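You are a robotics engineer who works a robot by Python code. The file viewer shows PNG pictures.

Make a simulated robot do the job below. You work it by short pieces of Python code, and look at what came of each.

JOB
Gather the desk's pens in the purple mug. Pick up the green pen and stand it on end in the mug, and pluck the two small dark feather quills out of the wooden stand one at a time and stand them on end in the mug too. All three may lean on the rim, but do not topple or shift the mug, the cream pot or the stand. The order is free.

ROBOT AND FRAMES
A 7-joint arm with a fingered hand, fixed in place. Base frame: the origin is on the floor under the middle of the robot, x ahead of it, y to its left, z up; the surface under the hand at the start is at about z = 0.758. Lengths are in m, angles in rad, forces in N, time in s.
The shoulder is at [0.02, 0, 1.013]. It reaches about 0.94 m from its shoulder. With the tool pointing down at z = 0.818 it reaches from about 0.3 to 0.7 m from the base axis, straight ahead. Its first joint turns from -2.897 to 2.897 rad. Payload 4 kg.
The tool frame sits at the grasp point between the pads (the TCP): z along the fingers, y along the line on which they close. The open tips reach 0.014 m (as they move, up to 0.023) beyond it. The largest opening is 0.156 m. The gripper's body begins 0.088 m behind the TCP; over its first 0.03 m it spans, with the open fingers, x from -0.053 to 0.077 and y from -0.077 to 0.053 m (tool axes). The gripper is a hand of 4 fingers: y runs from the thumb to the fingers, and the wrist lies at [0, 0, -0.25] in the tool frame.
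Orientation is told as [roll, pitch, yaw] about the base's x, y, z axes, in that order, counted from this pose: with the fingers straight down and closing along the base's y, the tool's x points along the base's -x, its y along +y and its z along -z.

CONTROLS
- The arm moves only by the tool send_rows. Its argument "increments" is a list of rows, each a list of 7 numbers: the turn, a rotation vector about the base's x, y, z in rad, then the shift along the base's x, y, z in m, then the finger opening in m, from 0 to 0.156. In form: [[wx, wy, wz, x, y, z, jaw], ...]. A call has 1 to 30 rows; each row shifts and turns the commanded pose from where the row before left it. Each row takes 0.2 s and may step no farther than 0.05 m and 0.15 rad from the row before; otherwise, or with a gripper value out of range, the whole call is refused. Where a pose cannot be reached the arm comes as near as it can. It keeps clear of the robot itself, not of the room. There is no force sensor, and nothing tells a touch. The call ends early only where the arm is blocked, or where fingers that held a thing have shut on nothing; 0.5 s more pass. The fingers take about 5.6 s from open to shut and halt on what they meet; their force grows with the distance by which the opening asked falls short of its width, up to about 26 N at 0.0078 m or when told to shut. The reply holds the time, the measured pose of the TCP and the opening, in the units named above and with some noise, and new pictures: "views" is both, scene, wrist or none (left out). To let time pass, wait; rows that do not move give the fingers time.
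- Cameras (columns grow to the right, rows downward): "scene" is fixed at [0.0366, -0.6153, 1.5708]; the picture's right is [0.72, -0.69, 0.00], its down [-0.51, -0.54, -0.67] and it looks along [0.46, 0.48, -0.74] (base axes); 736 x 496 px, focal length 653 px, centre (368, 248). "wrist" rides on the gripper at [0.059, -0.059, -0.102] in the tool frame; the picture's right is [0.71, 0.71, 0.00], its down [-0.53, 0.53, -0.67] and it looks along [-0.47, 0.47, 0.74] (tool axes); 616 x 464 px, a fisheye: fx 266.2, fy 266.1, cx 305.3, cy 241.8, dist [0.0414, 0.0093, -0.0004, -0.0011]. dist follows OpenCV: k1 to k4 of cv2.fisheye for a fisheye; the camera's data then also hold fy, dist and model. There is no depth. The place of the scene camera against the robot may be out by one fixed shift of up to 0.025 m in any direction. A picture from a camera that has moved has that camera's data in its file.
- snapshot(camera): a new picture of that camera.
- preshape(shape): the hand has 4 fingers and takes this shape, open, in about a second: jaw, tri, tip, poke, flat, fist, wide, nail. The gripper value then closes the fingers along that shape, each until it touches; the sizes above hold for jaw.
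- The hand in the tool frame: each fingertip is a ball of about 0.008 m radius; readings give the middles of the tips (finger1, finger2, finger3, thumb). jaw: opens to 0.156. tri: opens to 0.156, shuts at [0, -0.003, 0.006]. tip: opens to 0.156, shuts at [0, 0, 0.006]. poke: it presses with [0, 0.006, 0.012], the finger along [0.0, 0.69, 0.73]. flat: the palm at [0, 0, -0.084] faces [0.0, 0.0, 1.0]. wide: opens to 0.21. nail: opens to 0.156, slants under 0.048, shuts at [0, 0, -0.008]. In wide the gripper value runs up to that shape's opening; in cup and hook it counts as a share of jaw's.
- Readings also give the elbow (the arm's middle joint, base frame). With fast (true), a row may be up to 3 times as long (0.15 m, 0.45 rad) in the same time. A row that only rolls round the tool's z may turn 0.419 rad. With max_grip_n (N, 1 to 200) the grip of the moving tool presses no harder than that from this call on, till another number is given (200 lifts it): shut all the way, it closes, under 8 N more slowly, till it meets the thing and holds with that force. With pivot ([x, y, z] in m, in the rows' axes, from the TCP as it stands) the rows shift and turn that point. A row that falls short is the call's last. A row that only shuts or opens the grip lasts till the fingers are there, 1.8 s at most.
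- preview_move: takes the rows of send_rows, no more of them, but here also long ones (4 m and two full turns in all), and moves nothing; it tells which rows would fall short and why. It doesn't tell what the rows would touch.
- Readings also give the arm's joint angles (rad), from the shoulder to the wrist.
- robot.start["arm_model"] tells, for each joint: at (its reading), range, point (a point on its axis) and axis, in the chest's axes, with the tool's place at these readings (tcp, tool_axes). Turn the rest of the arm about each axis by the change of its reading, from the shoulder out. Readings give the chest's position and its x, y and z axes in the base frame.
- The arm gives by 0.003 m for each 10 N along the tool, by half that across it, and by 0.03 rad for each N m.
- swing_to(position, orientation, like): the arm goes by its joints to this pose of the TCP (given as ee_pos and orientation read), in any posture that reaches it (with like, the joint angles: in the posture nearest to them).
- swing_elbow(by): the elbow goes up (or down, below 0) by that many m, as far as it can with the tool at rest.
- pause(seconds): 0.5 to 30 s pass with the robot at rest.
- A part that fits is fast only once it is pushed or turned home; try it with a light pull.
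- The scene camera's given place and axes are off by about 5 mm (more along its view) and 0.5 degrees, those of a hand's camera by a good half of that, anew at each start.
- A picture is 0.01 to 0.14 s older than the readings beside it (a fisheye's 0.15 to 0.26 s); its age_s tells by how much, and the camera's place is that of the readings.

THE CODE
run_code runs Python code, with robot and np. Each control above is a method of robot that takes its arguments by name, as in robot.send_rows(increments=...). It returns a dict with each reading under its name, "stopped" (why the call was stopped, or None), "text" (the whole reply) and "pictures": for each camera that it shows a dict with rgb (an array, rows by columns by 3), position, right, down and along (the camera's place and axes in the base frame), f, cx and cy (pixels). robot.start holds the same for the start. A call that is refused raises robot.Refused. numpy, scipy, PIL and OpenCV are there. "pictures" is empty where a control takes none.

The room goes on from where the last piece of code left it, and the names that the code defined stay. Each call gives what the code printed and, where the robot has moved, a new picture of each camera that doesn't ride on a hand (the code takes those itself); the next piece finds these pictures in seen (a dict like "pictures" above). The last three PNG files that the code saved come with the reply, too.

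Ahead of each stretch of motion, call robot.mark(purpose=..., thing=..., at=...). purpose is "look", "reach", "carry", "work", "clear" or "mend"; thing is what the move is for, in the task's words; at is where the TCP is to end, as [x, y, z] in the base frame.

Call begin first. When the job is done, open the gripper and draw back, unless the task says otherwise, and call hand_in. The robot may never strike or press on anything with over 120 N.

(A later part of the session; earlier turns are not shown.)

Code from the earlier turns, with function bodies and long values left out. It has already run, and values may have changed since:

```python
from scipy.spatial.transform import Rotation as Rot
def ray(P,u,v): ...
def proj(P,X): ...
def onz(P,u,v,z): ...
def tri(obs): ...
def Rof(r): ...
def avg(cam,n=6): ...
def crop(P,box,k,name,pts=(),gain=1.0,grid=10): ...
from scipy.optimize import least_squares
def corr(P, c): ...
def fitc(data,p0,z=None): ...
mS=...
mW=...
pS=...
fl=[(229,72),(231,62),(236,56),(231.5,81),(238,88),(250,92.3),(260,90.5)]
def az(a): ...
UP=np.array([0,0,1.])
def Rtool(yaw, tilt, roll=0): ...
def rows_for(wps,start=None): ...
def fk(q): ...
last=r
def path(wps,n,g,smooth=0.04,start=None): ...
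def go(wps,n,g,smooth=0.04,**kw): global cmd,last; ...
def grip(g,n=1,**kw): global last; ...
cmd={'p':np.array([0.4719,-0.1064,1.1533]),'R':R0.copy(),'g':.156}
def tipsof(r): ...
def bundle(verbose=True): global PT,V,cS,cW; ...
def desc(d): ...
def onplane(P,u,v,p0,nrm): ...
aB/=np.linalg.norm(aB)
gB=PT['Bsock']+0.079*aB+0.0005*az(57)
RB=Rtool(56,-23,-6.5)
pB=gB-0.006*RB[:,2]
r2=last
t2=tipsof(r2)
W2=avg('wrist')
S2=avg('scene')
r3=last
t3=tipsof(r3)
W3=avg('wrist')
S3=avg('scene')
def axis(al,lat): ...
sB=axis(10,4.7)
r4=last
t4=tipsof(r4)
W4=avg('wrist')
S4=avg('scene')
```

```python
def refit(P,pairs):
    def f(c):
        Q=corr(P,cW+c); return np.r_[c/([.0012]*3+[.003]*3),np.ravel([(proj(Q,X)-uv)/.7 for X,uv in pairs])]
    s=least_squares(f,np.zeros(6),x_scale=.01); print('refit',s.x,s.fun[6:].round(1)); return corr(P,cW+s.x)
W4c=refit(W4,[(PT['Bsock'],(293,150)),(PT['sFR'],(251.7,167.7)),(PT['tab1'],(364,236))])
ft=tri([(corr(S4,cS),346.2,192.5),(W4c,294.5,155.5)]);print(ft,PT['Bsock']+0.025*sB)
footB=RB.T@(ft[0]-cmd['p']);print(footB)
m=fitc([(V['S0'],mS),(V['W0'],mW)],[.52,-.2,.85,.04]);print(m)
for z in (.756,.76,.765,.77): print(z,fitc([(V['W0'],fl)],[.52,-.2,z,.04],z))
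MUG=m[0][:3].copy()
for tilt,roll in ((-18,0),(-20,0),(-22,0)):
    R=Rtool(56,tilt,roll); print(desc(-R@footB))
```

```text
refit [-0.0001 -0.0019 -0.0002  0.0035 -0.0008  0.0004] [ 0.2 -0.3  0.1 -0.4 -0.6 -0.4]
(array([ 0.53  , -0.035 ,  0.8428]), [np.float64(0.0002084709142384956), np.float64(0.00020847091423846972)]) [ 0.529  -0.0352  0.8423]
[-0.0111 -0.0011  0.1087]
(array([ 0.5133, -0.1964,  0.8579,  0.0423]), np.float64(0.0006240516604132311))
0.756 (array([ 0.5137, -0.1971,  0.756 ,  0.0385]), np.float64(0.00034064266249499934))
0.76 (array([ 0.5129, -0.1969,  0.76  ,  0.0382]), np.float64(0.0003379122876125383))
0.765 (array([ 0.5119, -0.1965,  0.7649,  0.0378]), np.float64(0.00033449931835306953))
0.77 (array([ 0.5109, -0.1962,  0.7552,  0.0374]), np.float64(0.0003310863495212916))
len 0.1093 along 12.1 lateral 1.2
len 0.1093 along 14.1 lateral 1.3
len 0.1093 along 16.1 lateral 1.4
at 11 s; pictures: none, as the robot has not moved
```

```python
RM=Rtool(56,-19,1)
fT=np.r_[MUG[:2],0.767]-0.004*az(56)+0.003*az(146)
pT=fT-RM@footB
wps=[(cmd['p']+[0,-0.03,0.045],RB),(pT+[0.002,0.003,0.135],RM),(pT,RM)]
rows,c,Q=path(wps,22,0.0,0.05)
for q in Q:
    f=q[:3]+Rot.from_rotvec(q[3:]).as_matrix()@cmd['R']@footB; print(f,round(np.linalg.norm(f[:2]-MUG[:2]),3))
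ok=all((f[2]>0.875) or d<0.02 or d>0.09 for f,d in [(lambda f:(f,np.linalg.norm(f[:2]-MUG[:2])))(q[:3]+Rot.from_rotvec(q[3:]).as_matrix()@cmd['R']@footB) for q in Q])
if ok:
    robot.mark(purpose='carry',thing='far feather quill',at=pT.tolist())
    go(wps,22,0.0,0.05)
    r5=last;t5=tipsof(r5)
    W5=avg('wrist');S5=avg('scene')
    rim=[MUG+0.0423*az(a) for a in range(0,360,15)]; flo=[np.r_[MUG[:2],.762]+0.038*az(a) for a in range(0,360,15)]
    crop(corr(W5,cW),(200,90,420,290),5,'a.png',rim+flo+[fT],gain=1.8)
    crop(corr(S5,cS),(350,170,480,320),7,'b.png',t5+rim,gain=1.5)
```

```text
[ 0.53   -0.035   0.8428] 0.162
[ 0.53   -0.0364  0.8449] 0.161
[ 0.53   -0.0398  0.85  ] 0.157
[ 0.53   -0.0453  0.858 ] 0.152
[ 0.5299 -0.0528  0.8686] 0.145
[ 0.5294 -0.0634  0.88  ] 0.134
[ 0.5278 -0.0784  0.8877] 0.119
[ 0.5254 -0.0956  0.8908] 0.102
[ 0.5228 -0.1132  0.8928] 0.084
[ 0.5202 -0.1309  0.8947] 0.066
[ 0.5175 -0.1486  0.8967] 0.048
[ 0.5149 -0.1662  0.8985] 0.03
[ 0.5125 -0.1821  0.8982] 0.014
[ 0.5109 -0.1921  0.8906] 0.005
[ 0.5102 -0.1953  0.8744] 0.003
[ 0.5099 -0.1961  0.8551] 0.003
[ 0.5096 -0.1965  0.8353] 0.004
[ 0.5093 -0.197   0.8155] 0.004
[ 0.509  -0.1974  0.7986] 0.004
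[ 0.5088 -0.1977  0.7853] 0.005
[ 0.5087 -0.1979  0.7756] 0.005
[ 0.5086 -0.198   0.7695] 0.005
[ 0.5086 -0.1981  0.767 ] 0.005
clock: 15.4
ee_pos: [0.5212, -0.1788, 0.8752]
orientation: [0.017, 0.335, 0.98]
finger_gap: 0.0009
shape: tip
fingertips: [[0.0899, -0.0002, 0.0048], [0.0005, 0.0069, 0.0058], [-0.0903, -0.0009, 0.0055], [0.0001, -0.0084, 0.0055]]
joint angles: [-2.229, -1.019, -1.934, 1.433, 2.0, -1.621, 0.951]
elbow: [0.2193, -0.2036, 1.1734]
joints allow a turn about the tool's z of: [2.269, -4.014]
chest position: [0.0002, -0.0004, 1.0124]
chest axes: [[1.0, 0.0, 0.0], [0.0, 1.0, 0.0], [0.0, 0.0, 1.0]] None
err [-0.0019 -0.001   0.0018] [-0.0036  0.0008 -0.0029]
at 15 s; pictures: scene, a.png, b.png
```

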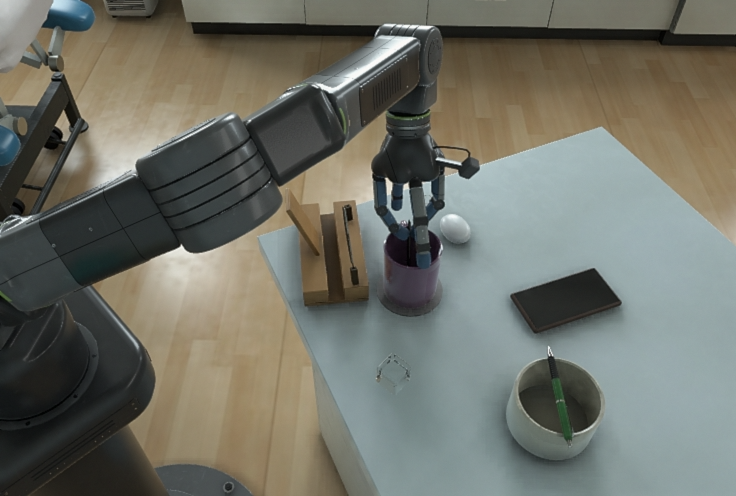

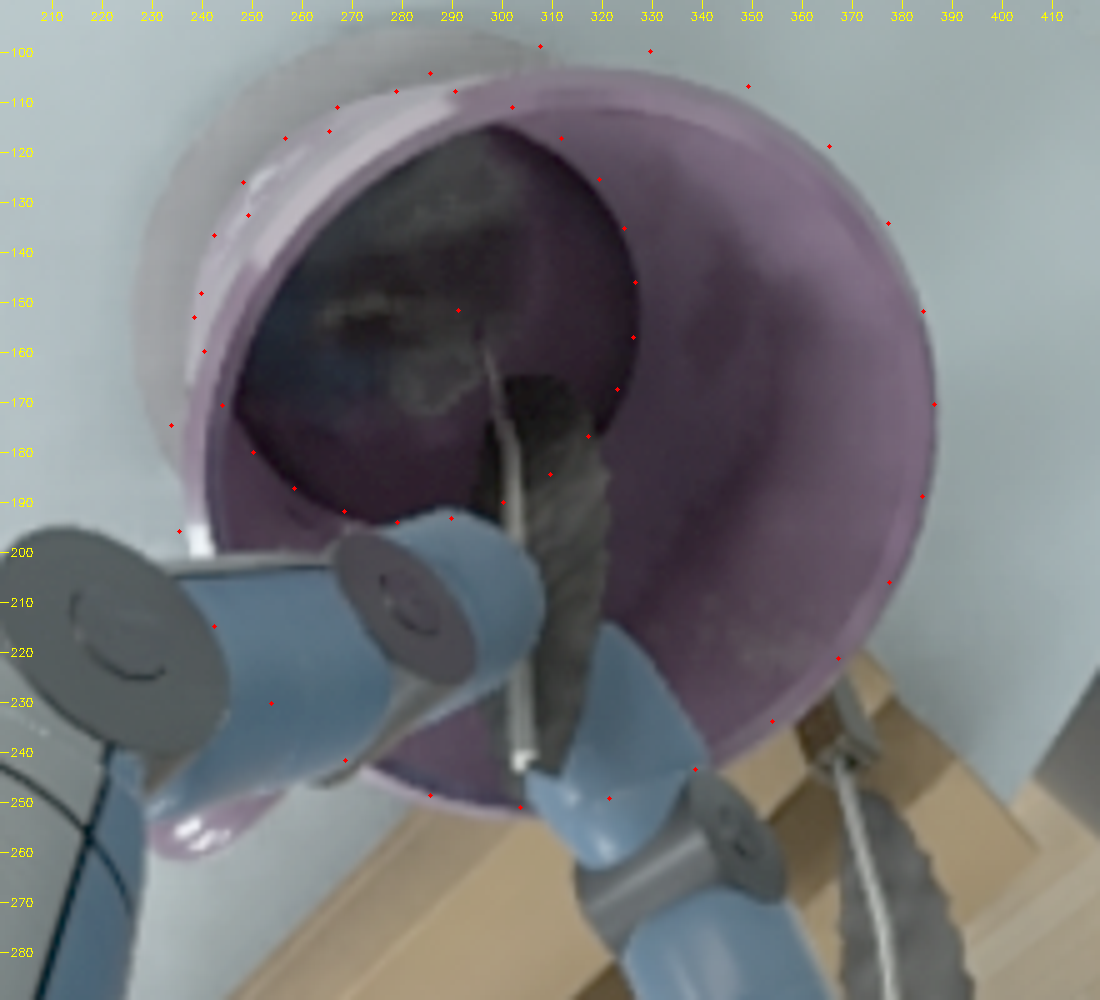

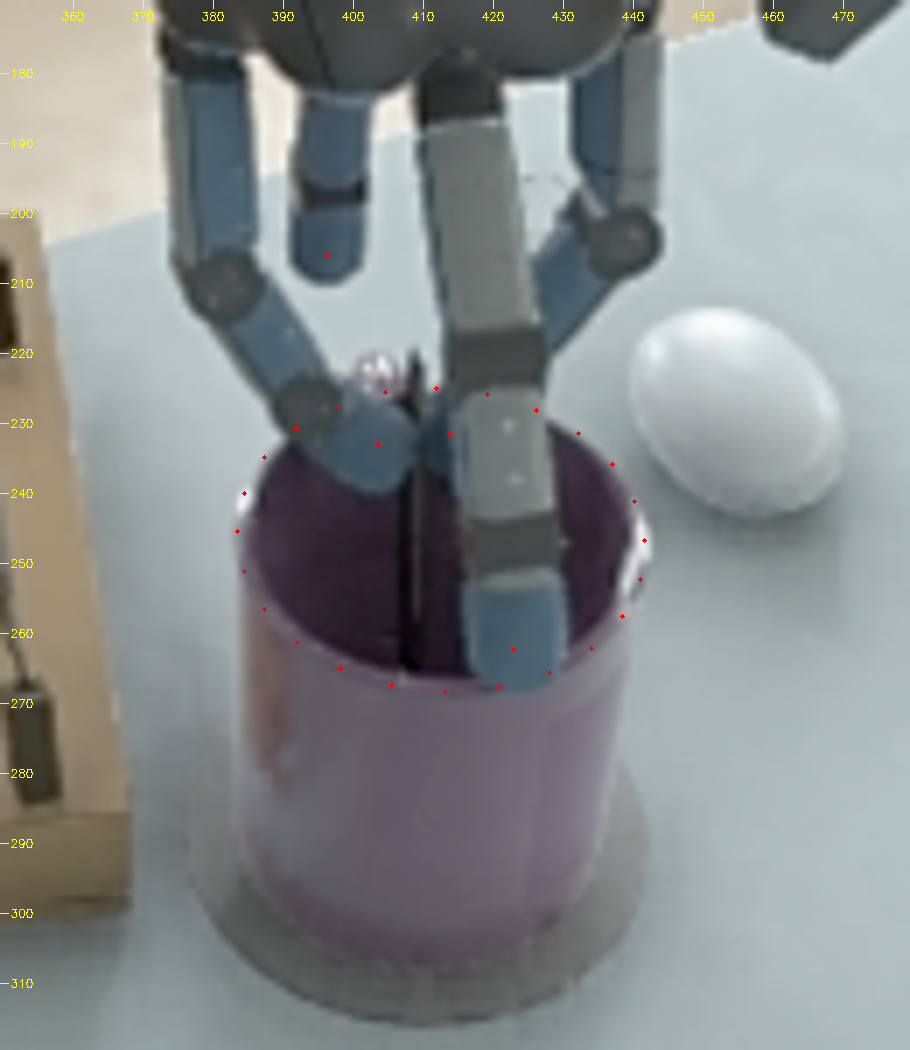

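```python
W5c=refit(W5,[(PT['Asock'],(368,242.5)),(PT['sNL'],(409,261)),(PT['sNR'],(371.5,219.5))])
rimo=[(320,103.3),(350,110.5),(372,128),(384,152),(387,172),(380,204),(360,233),(300,252),(275,245),(237,185),(241,157),(258,127),(285,109)]
rimi=[(318,111),(345,116),(366,132),(379,155),(381,180),(373,208),(352,232),(297,249.5),(241,185),(247,158),(263,134),(288,117)]
flo5=[(302,115.5),(314,122),(323,134),(327.7,150),(326,165),(320,177),(278,194.3),(262,189),(251,179),(247,171)]
coa5=[(290,95.3),(265,100),(243,114),(230,133),(226,152),(229,172)]
for P in (W5c,corr(W5,cW)):
    print('rim',fitc([(V['S0'],mS),(V['W0'],mW),(P,rimo)],[.52,-.2,.85,.04]))
    for z in (.854,.858): print(z,fitc([(P,rimo)],[.52,-.2,z,.04],z)[0],fitc([(P,rimi)],[.52,-.2,z,.04],z)[0])
    print('floor',fitc([(V['W0'],fl),(P,flo5)],[.52,-.2,.76,.04]))
    print('coaster',fitc([(V['S0'],[(376.3,290),(380,302),(392,312.5),(410,316),(428,312),(439,302),(442.3,290)]),(V['W0'],[(252,42.5),(238,45.5),(268,47.5),(277,58),(280,70),(276,84)]),(P,coa5)],[.52,-.2,.76,.05]))
print(fk(r5['joint angles'])[0],cmd['p'])
```

```text
refit [-0.0052 -0.0058 -0.0068  0.005  -0.0027 -0.0036] [  8.1   7.6   3.9   5.8 -13.2 -14.8]
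rim (array([ 0.5161, -0.1977,  0.8544,  0.0432]), np.float64(0.002588115523180942))
0.854 [ 0.5179 -0.2016  0.854   0.0437] [ 0.5184 -0.2006  0.854   0.0404]
0.858 [ 0.5192 -0.2026  0.858   0.0424] [ 0.5198 -0.2016  0.8579  0.0392]
floor (array([ 0.515 , -0.1986,  0.7441,  0.0398]), np.float64(0.000693026291621949))
coaster (array([ 0.5161, -0.1972,  0.7568,  0.0539]), np.float64(0.0018779335872347199))
rim (array([ 0.5127, -0.1961,  0.8586,  0.042 ]), np.float64(0.0008177591164503964))
0.854 [ 0.5107 -0.194   0.855   0.0432] [ 0.5112 -0.1931  0.8696  0.04  ]
0.858 [ 0.512  -0.195   1.8818  0.042 ] [ 0.5126 -0.1941  0.8561  0.0388]
floor (array([ 0.5129, -0.1961,  0.7708,  0.0358]), np.float64(0.0008201942318239932))
coaster (array([ 0.5121, -0.1965,  0.7551,  0.0505]), np.float64(0.0013385003894409147))
[ 0.5215 -0.1774  0.8739] [ 0.5231 -0.1778  0.8734]
at 15 s; pictures: none, as the robot has not moved
```

```python
aA=PT['Atip']-PT['Asock'];aA/=np.linalg.norm(aA)
gA=PT['Asock']+0.079*aA+0.0005*az(57)
RA=Rtool(55,-27,-4.5)
pA=gA-0.006*RA[:,2]+[0.0005,0,0]
up=cmd['p']+[0,0,0.04]
robot.mark(purpose='clear',thing='far feather quill',at=cmd['p'].tolist())
grip(0.022)
W6=avg('wrist',3)
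crop(corr(W6,cW),(200,90,420,330),4,'a.png',[PT['Asock'],PT['Atip'],gA],gain=1.8)
wps=[(cmd['p']+[-0.002,0.008,0.075],RM),(pA+0.066*aA,RA),(pA,RA)]
rows,c,Q=path(wps,17,0.022,0.05)
for q in Q:
    R=Rot.from_rotvec(q[3:]).as_matrix()@cmd['R']; print(q[:3],R.T@(PT['Atip']-q[:3]))
```

```text
clock: 17.2
ee_pos: [0.5212, -0.1788, 0.8754]
orientation: [0.017, 0.335, 0.98]
finger_gap: 0.0213
shape: tip
fingertips: [[0.1152, 0.0004, -0.0104], [-0.0002, 0.0191, 0.0061], [-0.1125, 0.0003, -0.0094], [-0.0003, -0.0191, 0.0059]]
joint angles: [-2.227, -1.018, -1.934, 1.433, 2.0, -1.621, 0.951]
elbow: [0.2193, -0.2036, 1.1734]
joints allow a turn about the tool's z of: [2.269, -4.014]
chest position: [0.0002, -0.0004, 1.0124]
chest axes: [[1.0, 0.0, 0.0], [0.0, 1.0, 0.0], [0.0, 0.0, 1.0]] None
[ 0.5231 -0.1778  0.8734] [-0.0167  0.0924 -0.0384]
[ 0.523  -0.1775  0.8764] [-0.0175  0.0921 -0.0355]
[ 0.5228 -0.1767  0.8837] [-0.0193  0.0914 -0.0284]
[ 0.5225 -0.1755  0.8954] [-0.0223  0.0902 -0.0171]
[ 0.5221 -0.1738  0.9113] [-0.0264  0.0886 -0.0017]
[ 0.5215 -0.1716  0.9293] [-0.0308  0.0866  0.0157]
[ 0.5191 -0.1664  0.9435] [-0.0326  0.0816  0.0296]
[ 0.5124 -0.1539  0.9488] [-0.0283  0.0696  0.0352]
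[ 0.5037 -0.1381  0.9498] [-0.0214  0.0543  0.0378]
[ 0.4949 -0.122   0.9506] [-0.0148  0.0387  0.0409]
[ 0.486  -0.1059  0.9513] [-0.0087  0.0231  0.0447]
[ 0.4777 -0.0918  0.9505] [-0.0036  0.0088  0.0474]
[ 0.4717 -0.0876  0.9424] [-0.0007  0.0013  0.0406]
[ 0.468  -0.0931  0.9272] [0.0002 0.0002 0.0241]
[ 0.4651 -0.0994  0.9128] [0.0007 0.0004 0.0082]
[ 0.463  -0.104   0.9023] [ 0.001   0.0005 -0.0035]
[ 0.4617 -0.107   0.8957] [ 0.0012  0.0006 -0.0109]
[ 0.4612 -0.1082  0.893 ] [ 0.0013  0.0006 -0.0139]
at 17 s; pictures: scene, a.png
```

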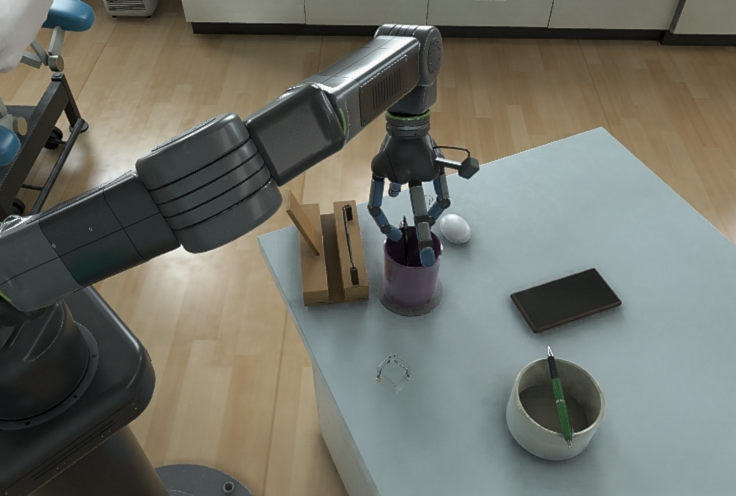

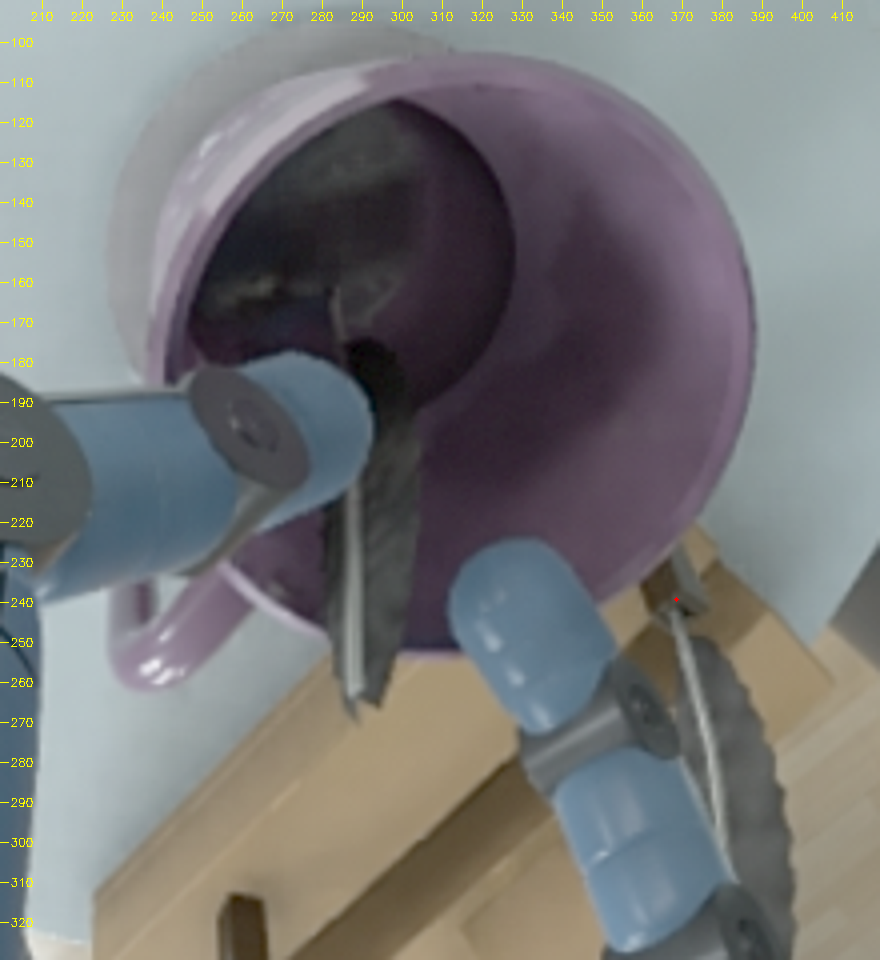

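```python
robot.mark(purpose='reach',thing='near feather quill',at=pA.tolist())
go(wps,17,0.022,0.05)
r7=last;t7=tipsof(r7)
W7=avg('wrist');S7=avg('scene')
crop(corr(W7,cW),(230,130,390,290),6,'a.png',[PT['Atip'],PT['Asock'],gA,t7[1],t7[3]],gain=1.5)
crop(corr(S7,cS),(300,170,460,320),7,'b.png',t7+[gA],gain=1.5)
crop(W7,(0,0,616,464),2,'c.png',gain=1.5,grid=50)
```

```text
clock: 21.1
ee_pos: [0.4608, -0.1083, 0.8937]
orientation: [-0.088, 0.469, 0.927]
finger_gap: 0.0213
shape: tip
fingertips: [[0.1152, 0.0004, -0.0104], [-0.0002, 0.0191, 0.0061], [-0.1125, 0.0003, -0.0094], [-0.0003, -0.0191, 0.0059]]
joint angles: [-2.243, -0.845, -1.899, 1.742, 2.049, -1.63, 1.243]
elbow: [0.2048, -0.1757, 1.2203]
joints allow a turn about the tool's z of: [1.92, -4.363]
chest position: [0.0002, -0.0004, 1.0124]
chest axes: [[1.0, 0.0, 0.0], [0.0, 1.0, 0.0], [0.0, 0.0, 1.0]] None
err [-0.0004 -0.0001  0.0007] [ 0.0006 -0.0003  0.007 ]
at 21 s; pictures: scene, a.png, b.png, c.png
```

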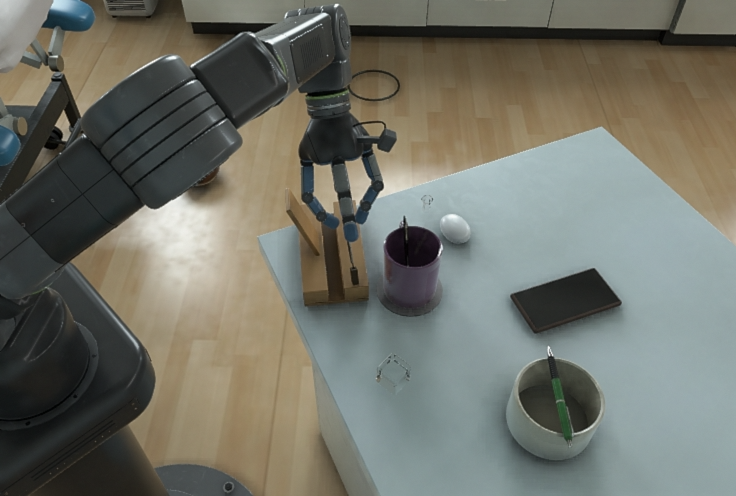

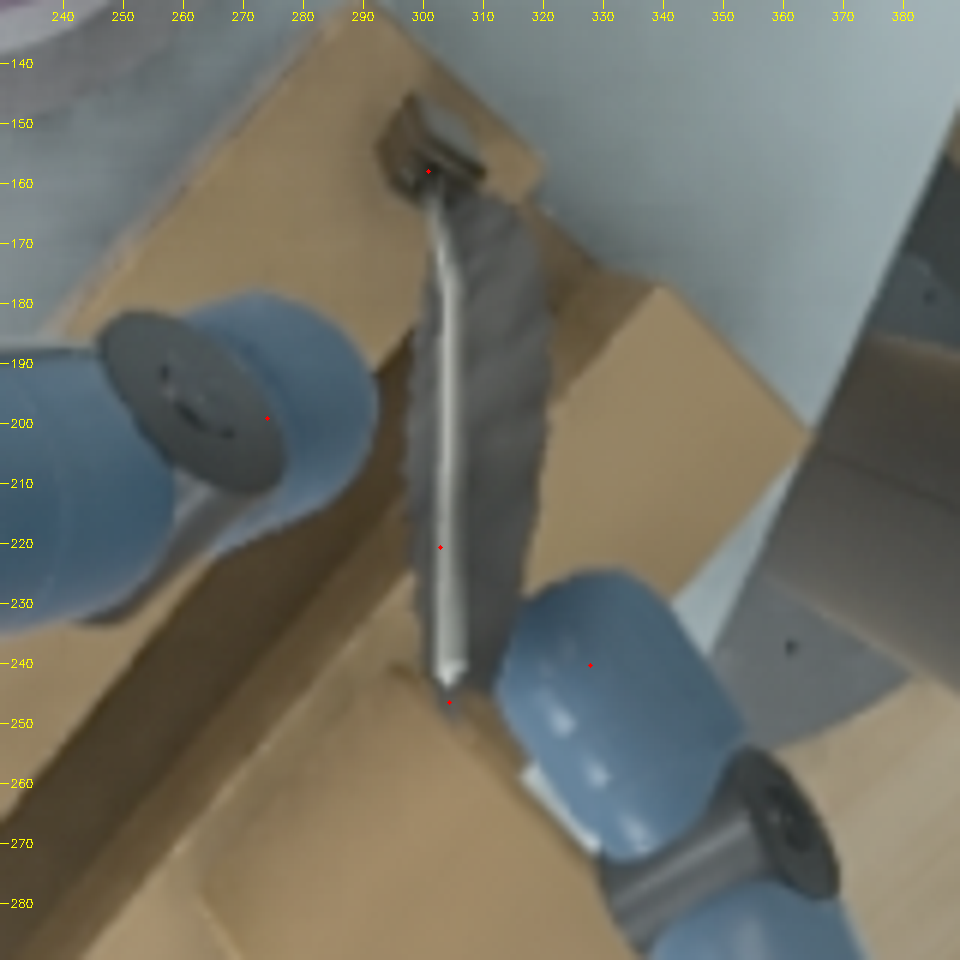

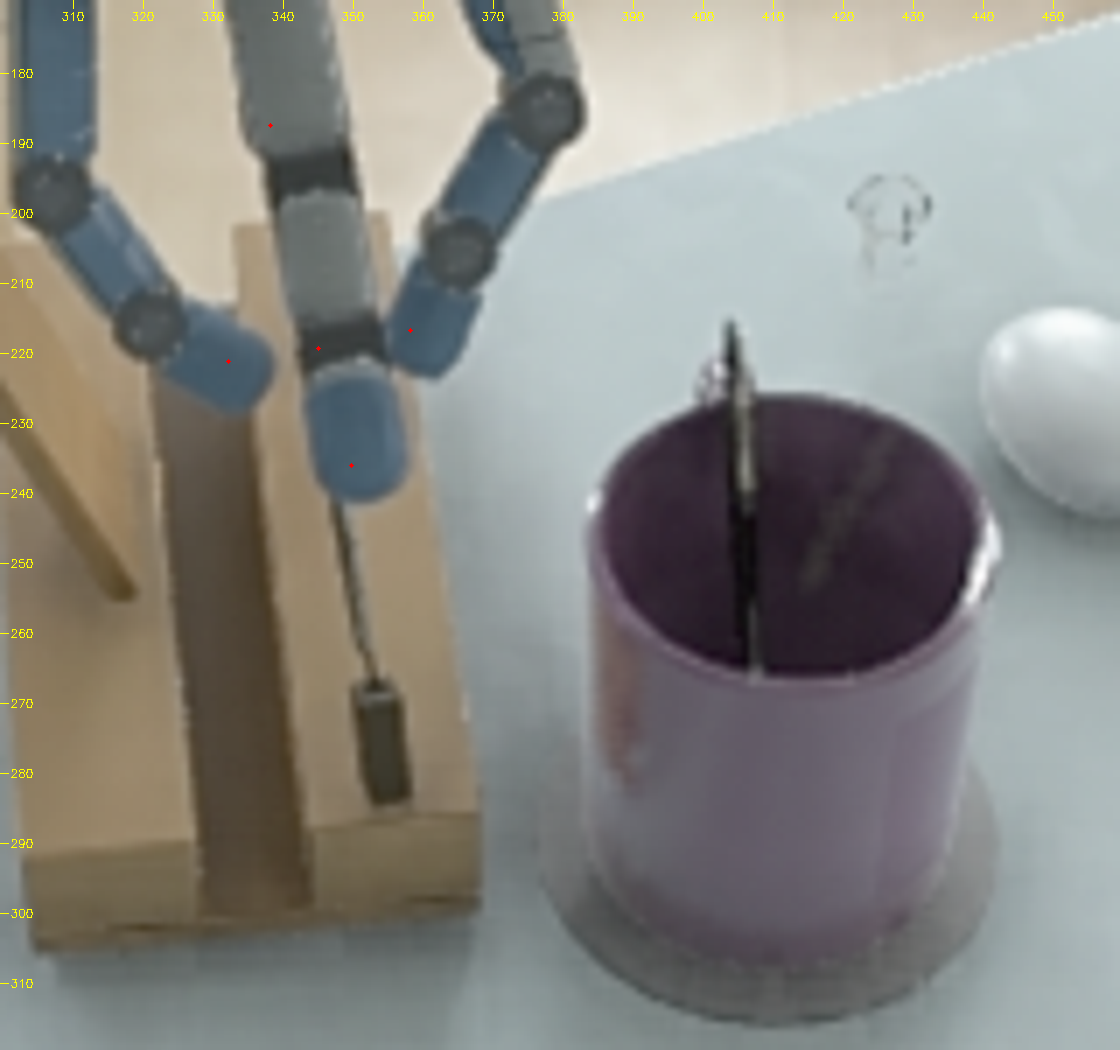

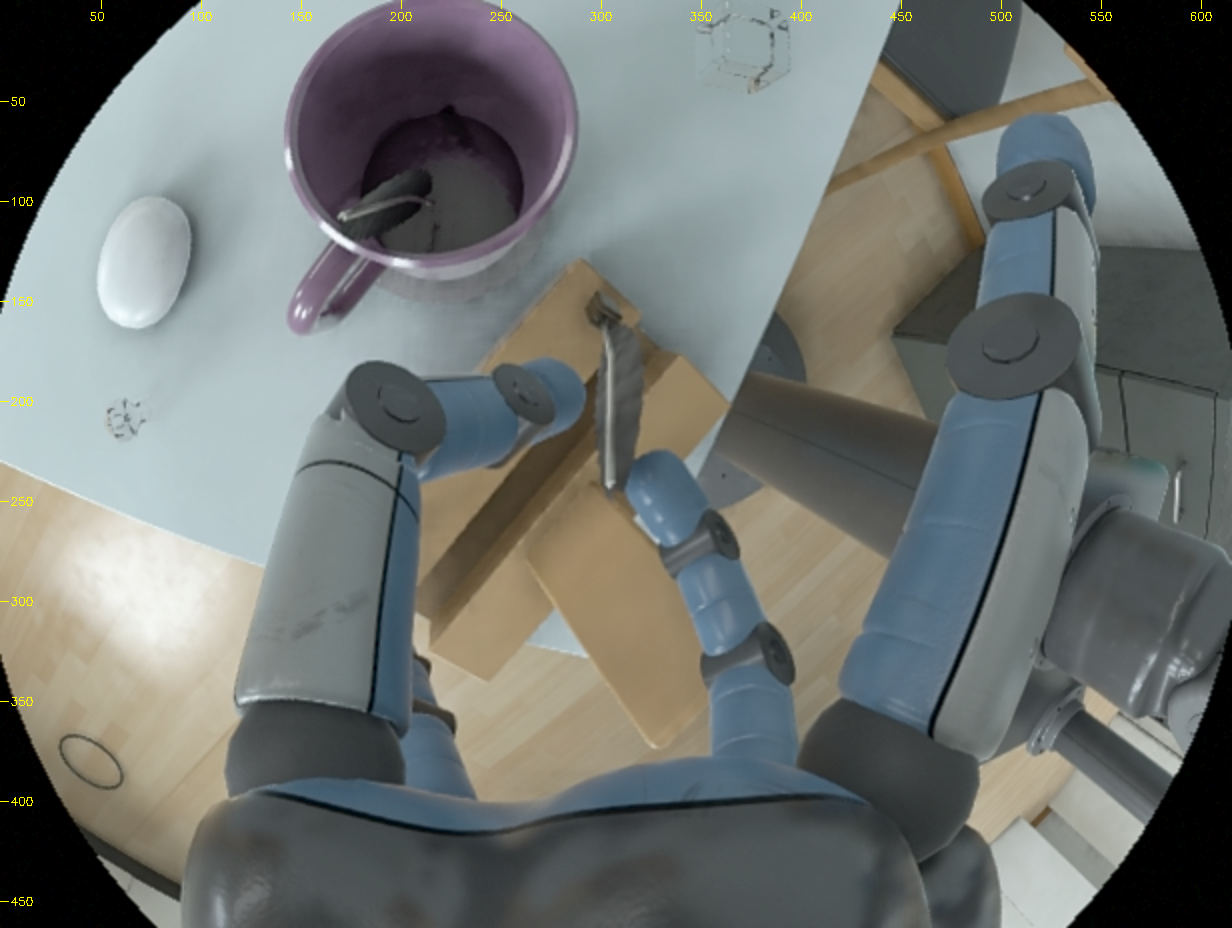

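```python
print('B in mug',tri([(corr(S7,cS),404,215.5),(corr(W7,cW),170,109)]),tri([(corr(W6,cW),283.5,160.5),(corr(W7,cW),216,101)]))
sA=axis(17,2.6)
robot.mark(purpose='work',thing='near feather quill',at=(pA+0.05*sA).tolist())
grip(0.0,max_grip_n=8)
go([(pA+0.05*sA,RA)],9,0.0)
r8=last;t8=tipsof(r8)
W8=avg('wrist');S8=avg('scene')
crop(corr(W8,cW),(230,100,390,270),6,'a.png',[PT['Asock'],PT['sNR'],PT['sNL'],PT['Asock']+.025*sA],gain=1.5)
crop(corr(S8,cS),(285,180,385,310),9,'b.png',t8+[PT['sNR'],PT['sNL'],PT['Asock']+.025*sA],gain=1.5)
```

```text
B in mug (array([ 0.5278, -0.1623,  0.8855]), [np.float64(0.0007982181838411425), np.float64(0.0007982181838409244)]) (array([ 0.5142, -0.1895,  0.7662]), [np.float64(0.0004073176750738094), np.float64(0.0004073176750738182)])
clock: 22.9
ee_pos: [0.4608, -0.1083, 0.8937]
orientation: [-0.088, 0.467, 0.927]
finger_gap: 0.0016
shape: tip
fingertips: [[0.104, 0.0, -0.0017], [0.0003, 0.0089, 0.0061], [-0.1013, 0.0003, -0.0011], [0.0005, -0.007, 0.0054]]
joint angles: [-2.243, -0.845, -1.899, 1.742, 2.049, -1.63, 1.243]
elbow: [0.204, -0.1752, 1.2201]
joints allow a turn about the tool's z of: [1.92, -4.363]
chest position: [0.0002, -0.0004, 1.0124]
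chest axes: [[1.0, 0.0, 0.0], [0.0, 1.0, 0.0], [0.0, 0.0, 1.0]] None
clock: 25.5
ee_pos: [0.4658, -0.0946, 0.9407]
orientation: [-0.088, 0.467, 0.927]
finger_gap: 0.0016
shape: tip
fingertips: [[0.0991, -0.0003, 0.0015], [0.0003, 0.0089, 0.0061], [-0.0892, -0.0004, 0.0055], [0.0005, -0.007, 0.0054]]
joint angles: [-2.258, -0.796, -1.843, 1.672, 2.105, -1.716, 1.21]
elbow: [0.2006, -0.1627, 1.2357]
joints allow a turn about the tool's z of: [1.92, -4.189]
chest position: [0.0002, -0.0004, 1.0124]
chest axes: [[1.0, 0.0, 0.0], [0.0, 1.0, 0.0], [0.0, 0.0, 1.0]] None
err [-0.0023  0.0005 -0.    ] [ 0.0022 -0.0015  0.007 ]
at 25 s; pictures: scene, a.png, b.png
```

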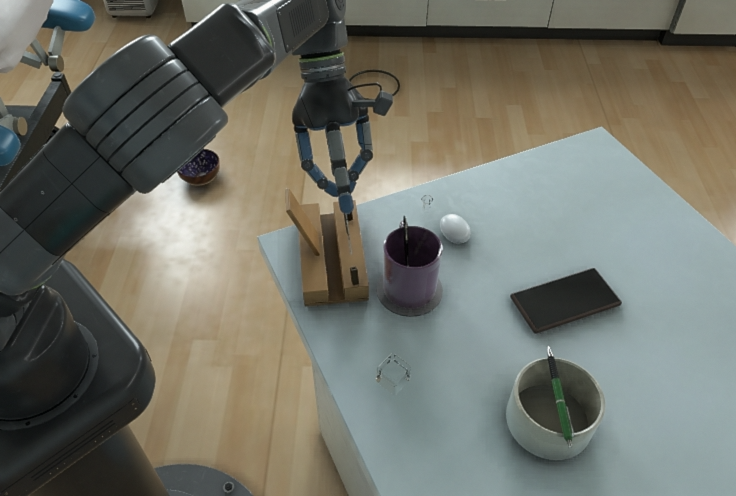

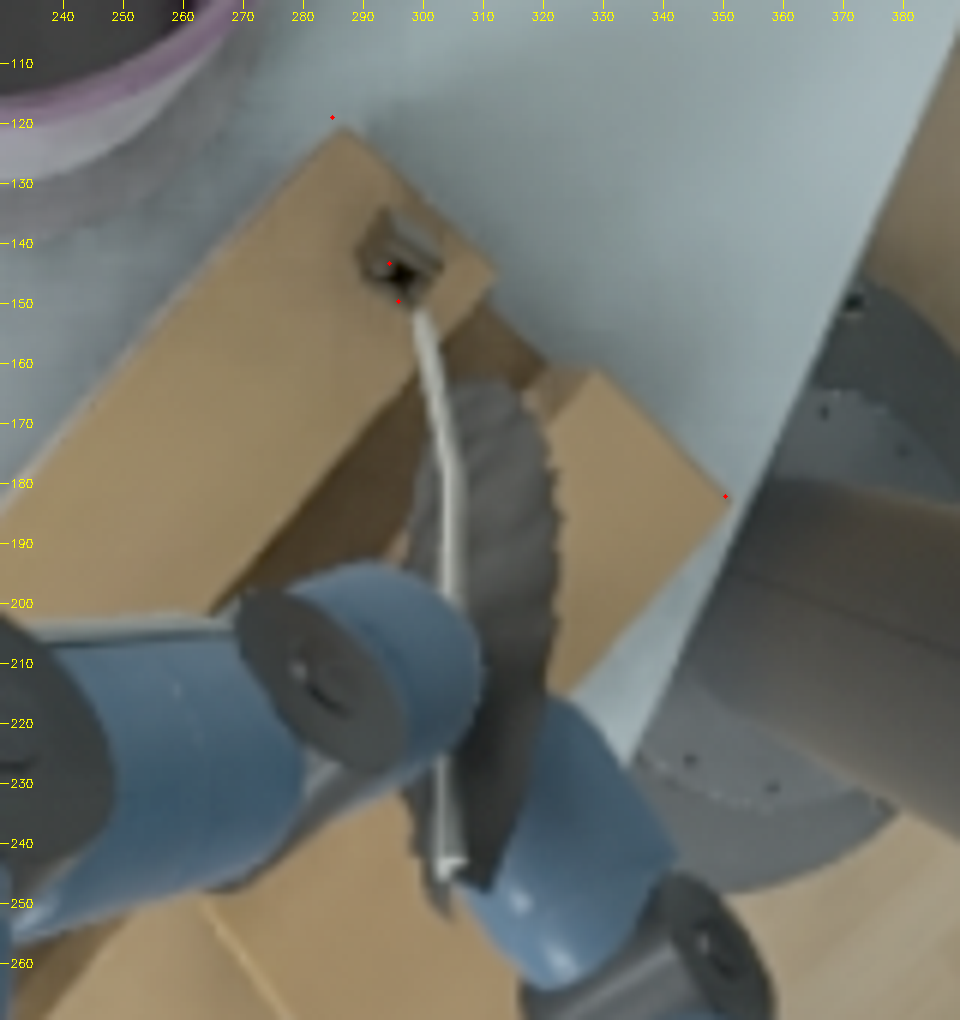

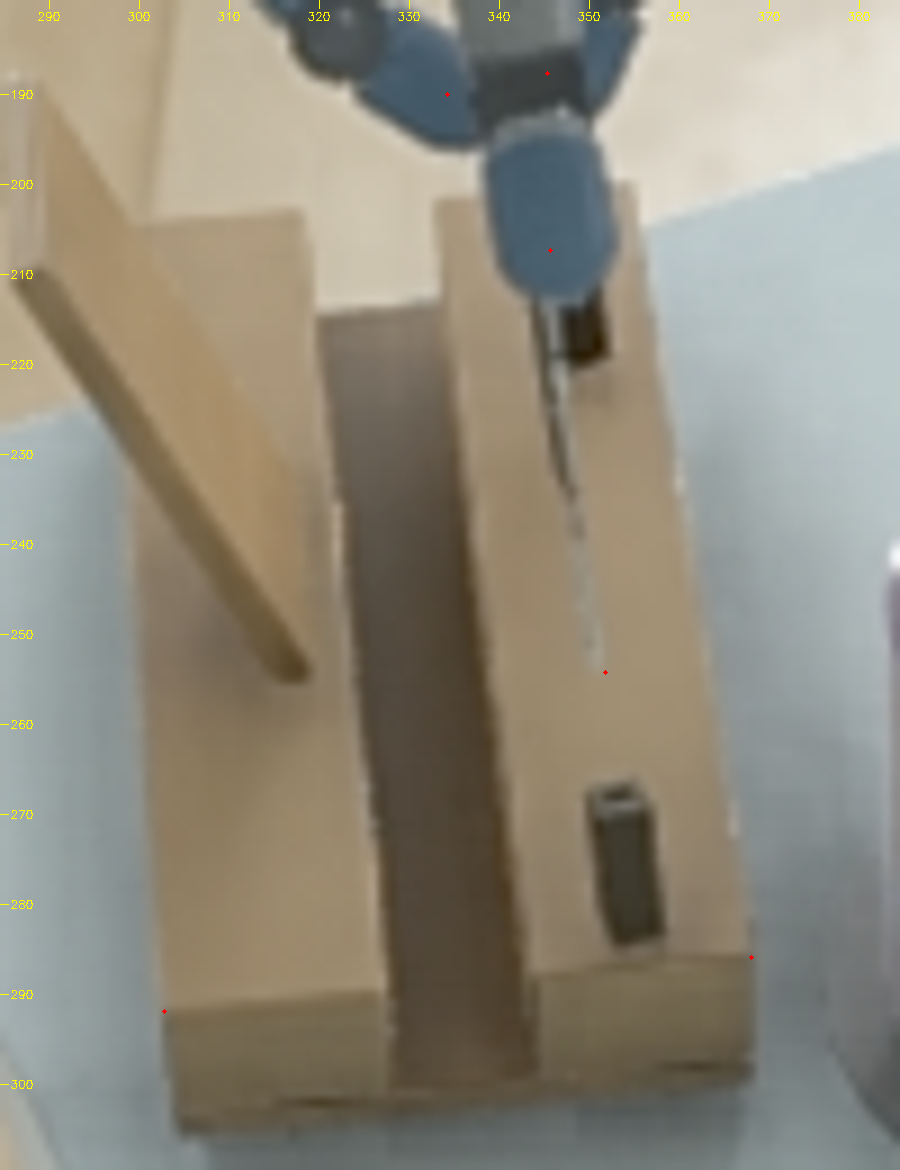

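```python
MUG=np.array([0.5127,-0.1961,0.8586])
W8c=refit(W8,[(PT['Asock'],(296.3,145)),(PT['sNR'],(286.7,120.3)),(PT['sNL'],(351.5,184))])
ft=tri([(corr(S8,cS),350.8,254.3),(W8c,299.5,151)]);print(ft)
footA=RA.T@(ft[0]-cmd['p']);print(footA)
RM2=Rtool(52,-6,8.5); print(desc(-RM2@footA))
fT=np.r_[MUG[:2],0.7675]-0.004*az(56)+0.005*az(146)
pT=fT-RM2@footA; print(pT,(pT-MUG)@az(56),(pT-MUG)@az(-34))
wps=[(cmd['p']+[0.005,0,0.047],RA),(pT+[0,0,0.128],RM2),(pT,RM2)]
rows,c,Q=path(wps,19,0.0,0.05)
F=[q[:3]+Rot.from_rotvec(q[3:]).as_matrix()@cmd['R']@footA for q in Q]
ok=all(f[2]>0.875 or not 0.02<np.linalg.norm(f[:2]-MUG[:2])<0.07 for f in F) and np.linalg.norm((pT-MUG)[:2])<0.014
print(ok,np.array(F))
if ok:
    robot.mark(purpose='carry',thing='near feather quill',at=pT.tolist())
    go(wps,19,0.0,0.05)
    r9=last;t9=tipsof(r9)
    W9=avg('wrist');S9=avg('scene')
    rim=[MUG+0.042*az(a) for a in range(0,360,15)]
    crop(corr(W9,cW),(200,90,420,310),5,'a.png',rim+[fT],gain=1.8)
    crop(corr(S9,cS),(350,170,480,320),7,'b.png',t9+rim,gain=1.5)
```

```text
refit [-0.0011 -0.0009 -0.0003  0.0017 -0.0013 -0.0012] [-0.5 -0.1 -0.3  0.2  0.4 -0.6]
(array([ 0.4471, -0.136 ,  0.8414]), [np.float64(0.0003916665893124098), np.float64(0.00039166658931246573)])
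[-0.0046  0.0016  0.1094]
len 0.1095 along 3.5 lateral -9.4
[ 0.5245 -0.2022  0.8753] 0.0015990645363815187 0.013194974204224897
True [[ 0.4471 -0.136   0.8414]
 [ 0.4474 -0.136   0.8444]
 [ 0.4482 -0.136   0.8518]
 [ 0.4496 -0.1362  0.8633]
 [ 0.452  -0.1373  0.877 ]
 [ 0.4575 -0.1426  0.8863]
 [ 0.4654 -0.1516  0.8882]
 [ 0.4739 -0.1613  0.8889]
 [ 0.4826 -0.171   0.89  ]
 [ 0.4913 -0.1805  0.8915]
 [ 0.4995 -0.1894  0.8921]
 [ 0.5048 -0.195   0.8853]
 [ 0.5062 -0.1965  0.8681]
 [ 0.5063 -0.1966  0.8475]
 [ 0.5063 -0.1966  0.8267]
 [ 0.5063 -0.1966  0.8061]
 [ 0.5063 -0.1966  0.7899]
 [ 0.5063 -0.1966  0.778 ]
 [ 0.5063 -0.1966  0.7706]
 [ 0.5063 -0.1966  0.7675]]
clock: 29.6
ee_pos: [0.5238, -0.2023, 0.8764]
orientation: [0.147, 0.106, 0.925]
finger_gap: 0.0016
shape: tip
fingertips: [[0.0991, -0.0003, 0.0015], [0.0003, 0.0089, 0.0061], [-0.0892, -0.0004, 0.0055], [-0.0003, -0.0056, 0.0061]]
joint angles: [-2.122, -1.101, -1.869, 1.293, 2.142, -1.62, 0.82]
elbow: [0.2043, -0.2328, 1.1496]
joints allow a turn about the tool's z of: [2.443, -3.84]
chest position: [0.0002, -0.0004, 1.0124]
chest axes: [[1.0, 0.0, 0.0], [0.0, 1.0, 0.0], [0.0, 0.0, 1.0]] None
err [-0.0007 -0.0001  0.0011] [-0.0032 -0.0002  0.0021]
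at 30 s; pictures: scene, a.png, b.png
```

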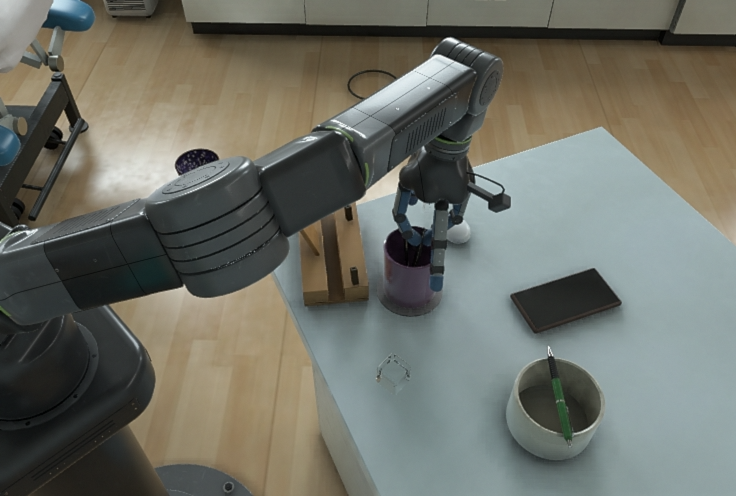

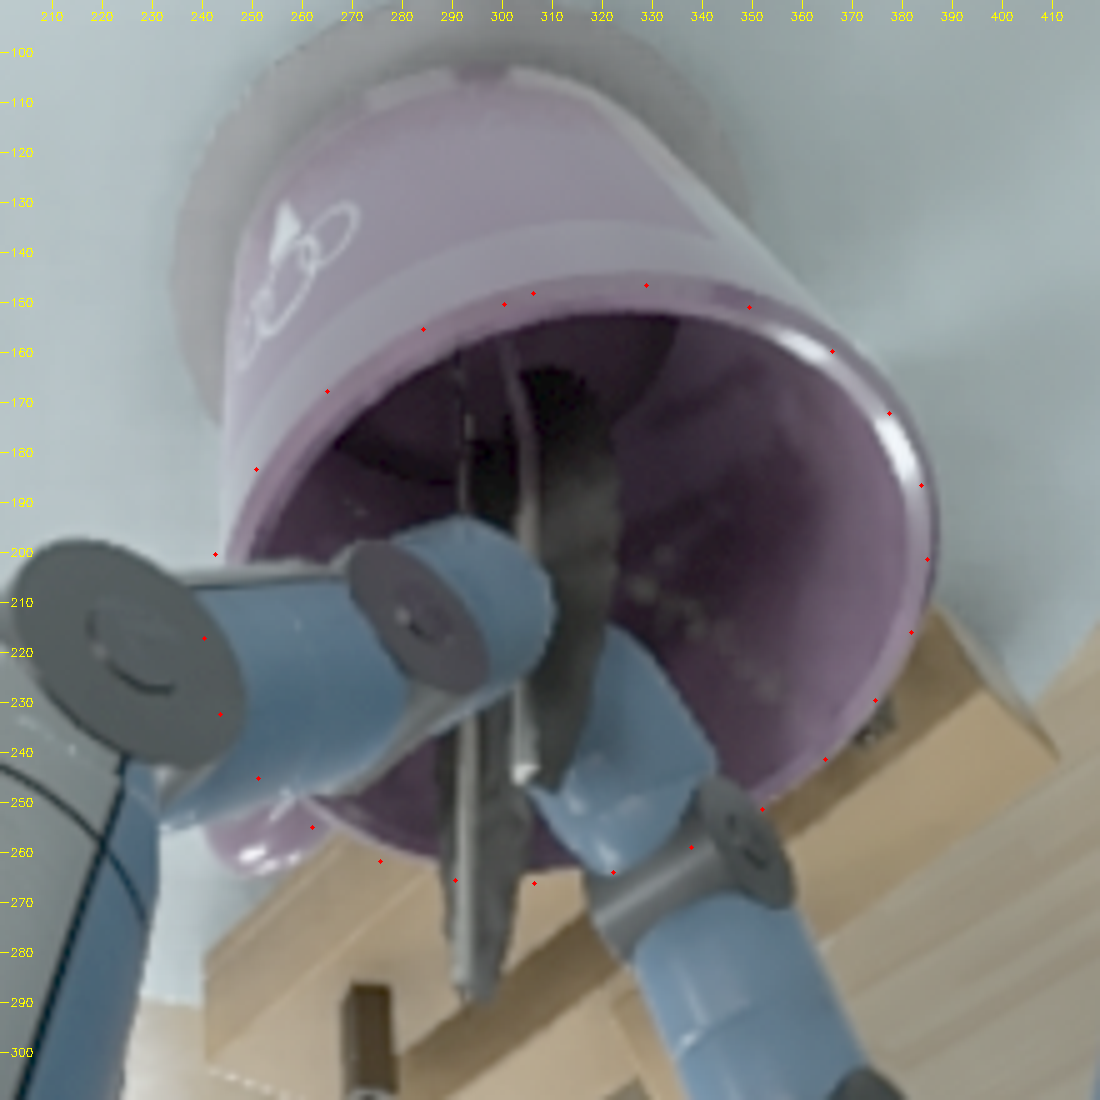

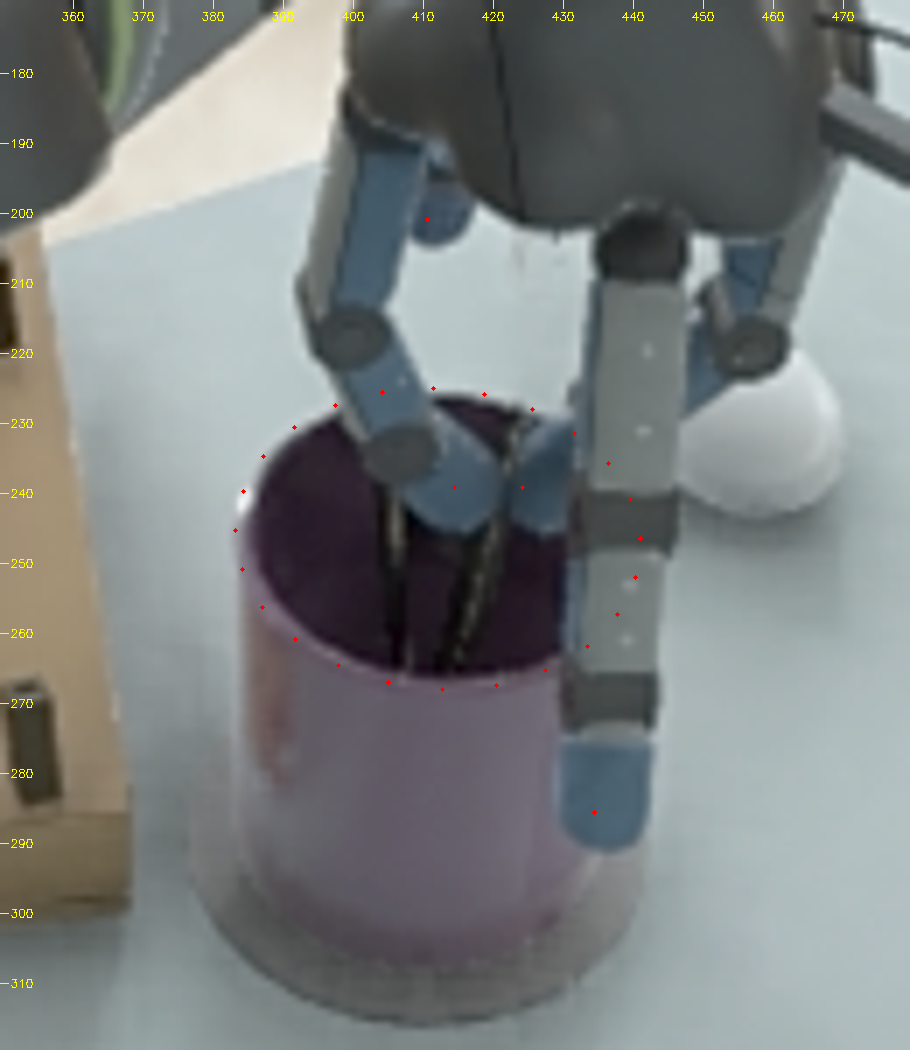

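```python
robot.mark(purpose='clear',thing='near feather quill',at=cmd['p'].tolist())
grip(0.016)
W10=avg('wrist',3);crop(corr(W10,cW),(200,90,420,310),4,'a.png',gain=1.8)
Sc=V['S0']
for z in (.757,.762): print('potbot',fitc([(Sc,[(505.7,416),(509,430),(520,445),(537,456),(556,459.5),(573,456),(585,447)])],[.42,-.45,.76,.06],z))
for z in (.82,.825,.83):
    print(z,fitc([(Sc,pS)],[.42,-.45,z,.06],z)[0], onz(Sc,548,345.5,z+.005),onz(Sc,569.7,446,z+.005))
pg=np.array([.462,-.502,.834])
Rg=Rtool(46,30,-9)
for yaw,t in ((195,-48),(185,-48)):
    Rm=Rtool(yaw,t)
    print(Rot.from_matrix(Rm@Rg.T).as_rotvec())
    rows,_=rows_for([(cmd['p']+[0,0,.06],cmd['R'],.03,1,3),(pg-0.06*Rg[:,2],Rg,.03,1,3),(pg,Rg,.03,1,3),(pg+[0,0.0,.07],Rg,.03,1,3),([.51,-.2,1.0],Rm,.03,1,3),([.51,-.2,.87],Rm,.03,1,3)])
    print(robot.preview_move(increments=rows)['text'])
```

```text
clock: 31.3
ee_pos: [0.5237, -0.2021, 0.8765]
orientation: [0.147, 0.104, 0.925]
finger_gap: 0.0151
shape: tip
fingertips: [[0.1136, 0.0007, -0.0115], [-0.0003, 0.015, 0.0055], [-0.1125, -0.0008, -0.0077], [-0.0003, -0.016, 0.0058]]
joint angles: [-2.122, -1.101, -1.869, 1.295, 2.143, -1.62, 0.82]
elbow: [0.2043, -0.2328, 1.1496]
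joints allow a turn about the tool's z of: [2.443, -3.84]
chest position: [0.0002, -0.0004, 1.0124]
chest axes: [[1.0, 0.0, 0.0], [0.0, 1.0, 0.0], [0.0, 0.0, 1.0]] None
potbot (array([ 0.4889, -0.4798,  0.76  ,  0.0568]), np.float64(0.00023748233176946115))
potbot (array([ 0.486 , -0.4806,  0.76  ,  0.0564]), np.float64(0.0002360145630736631))
0.82 [ 0.4903 -0.4793  0.8162  0.0566] [ 0.5385 -0.4265  0.825 ] [ 0.4401 -0.5294  0.825 ]
0.825 [ 0.4872 -0.4802  0.8213  0.0562] [ 0.535  -0.4278  0.83  ] [ 0.4373 -0.5299  0.83  ]
0.83 [ 0.4841 -0.481   0.83    0.0559] [ 0.5315 -0.429   0.835 ] [ 0.4345 -0.5304  0.835 ]
[-1.5524 -0.7222  1.992 ]
every row is in reach
fingertips at the last pose, as now bent (base frame): [[0.575, -0.184, 0.963], [0.517, -0.215, 0.867], [0.431, -0.222, 0.793], [0.509, -0.185, 0.867]]
[-1.5592 -0.5659  1.8641]
every row is in reach
fingertips at the last pose, as now bent (base frame): [[0.577, -0.195, 0.963], [0.515, -0.216, 0.867], [0.429, -0.208, 0.793], [0.512, -0.185, 0.867]]
at 31 s; pictures: scene, a.png
```

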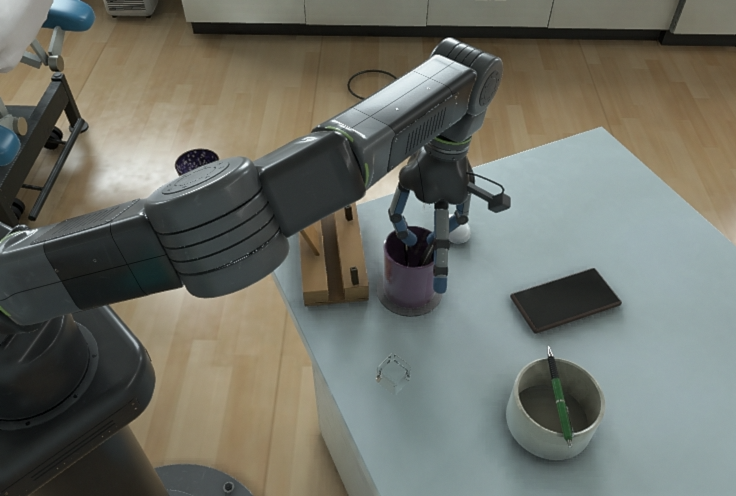

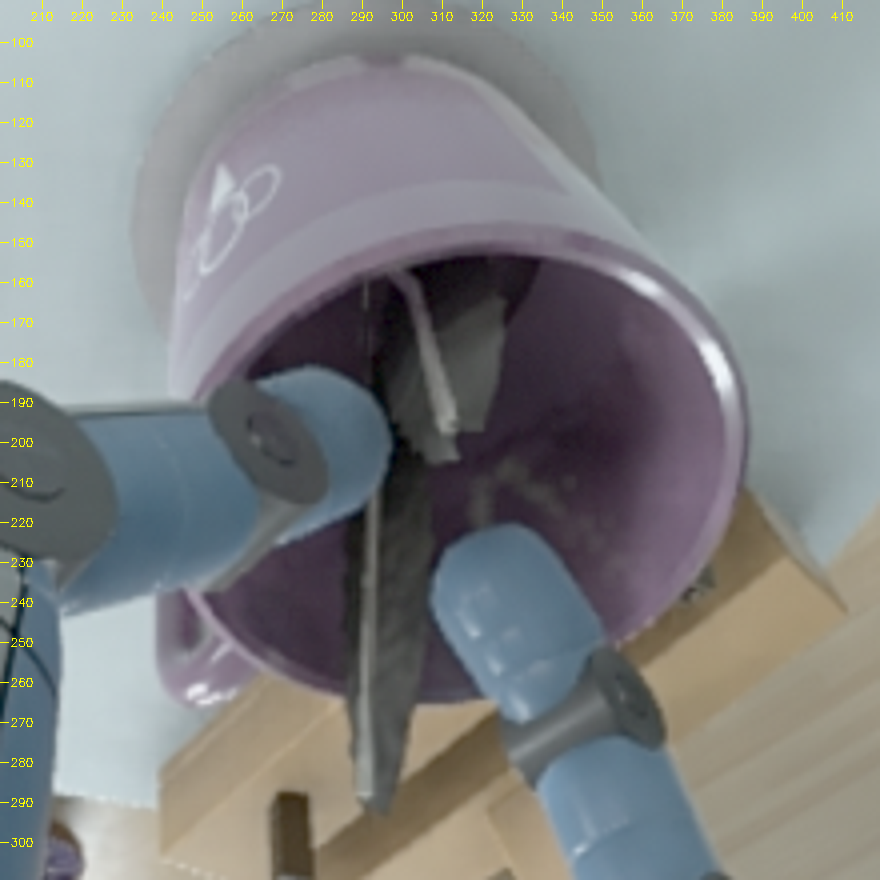

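```python
pg=np.array([.463,-.503,.833])
robot.mark(purpose='reach',thing='green pen',at=pg.tolist())
wps=[(cmd['p']+[0,0.002,0.085],cmd['R']),(pg+[0,0.01,0.11],Rg),(pg+[0,0,0.05],Rg)]
go(wps,22,[0.016]*5+[0.028]*17,0.05)
r11=last;t11=tipsof(r11)
W11=avg('wrist');S11=avg('scene')
crop(corr(W11,cW),(0,0,616,464),2,'a.png',[[0.535,-0.4278,0.83],[0.4373,-0.5299,0.83]],gain=1.3,grid=50)
crop(corr(S11,cS),(360,200,470,320),8,'b.png',gain=1.8)
```

```text
clock: 36.2
ee_pos: [0.461, -0.5032, 0.8826]
orientation: [-0.184, -0.52, 0.891]
finger_gap: 0.027
shape: tip
fingertips: [[0.1136, 0.0007, -0.0115], [0.0002, 0.0226, 0.006], [-0.1132, -0.0003, -0.0116], [0.0005, -0.0215, 0.0052]]
joint angles: [-1.662, -1.398, -1.646, 0.815, 2.257, -1.436, 0.047]
elbow: [0.0852, -0.3176, 1.0653]
joints allow a turn about the tool's z of: [3.142, -2.967]
chest position: [0.0002, -0.0004, 1.0124]
chest axes: [[1.0, 0.0, 0.0], [0.0, 1.0, 0.0], [0.0, 0.0, 1.0]] None
err [-0.002  -0.0002 -0.0004] [ 0.001  -0.0043 -0.0035]
at 36 s; pictures: scene, a.png, b.png
```

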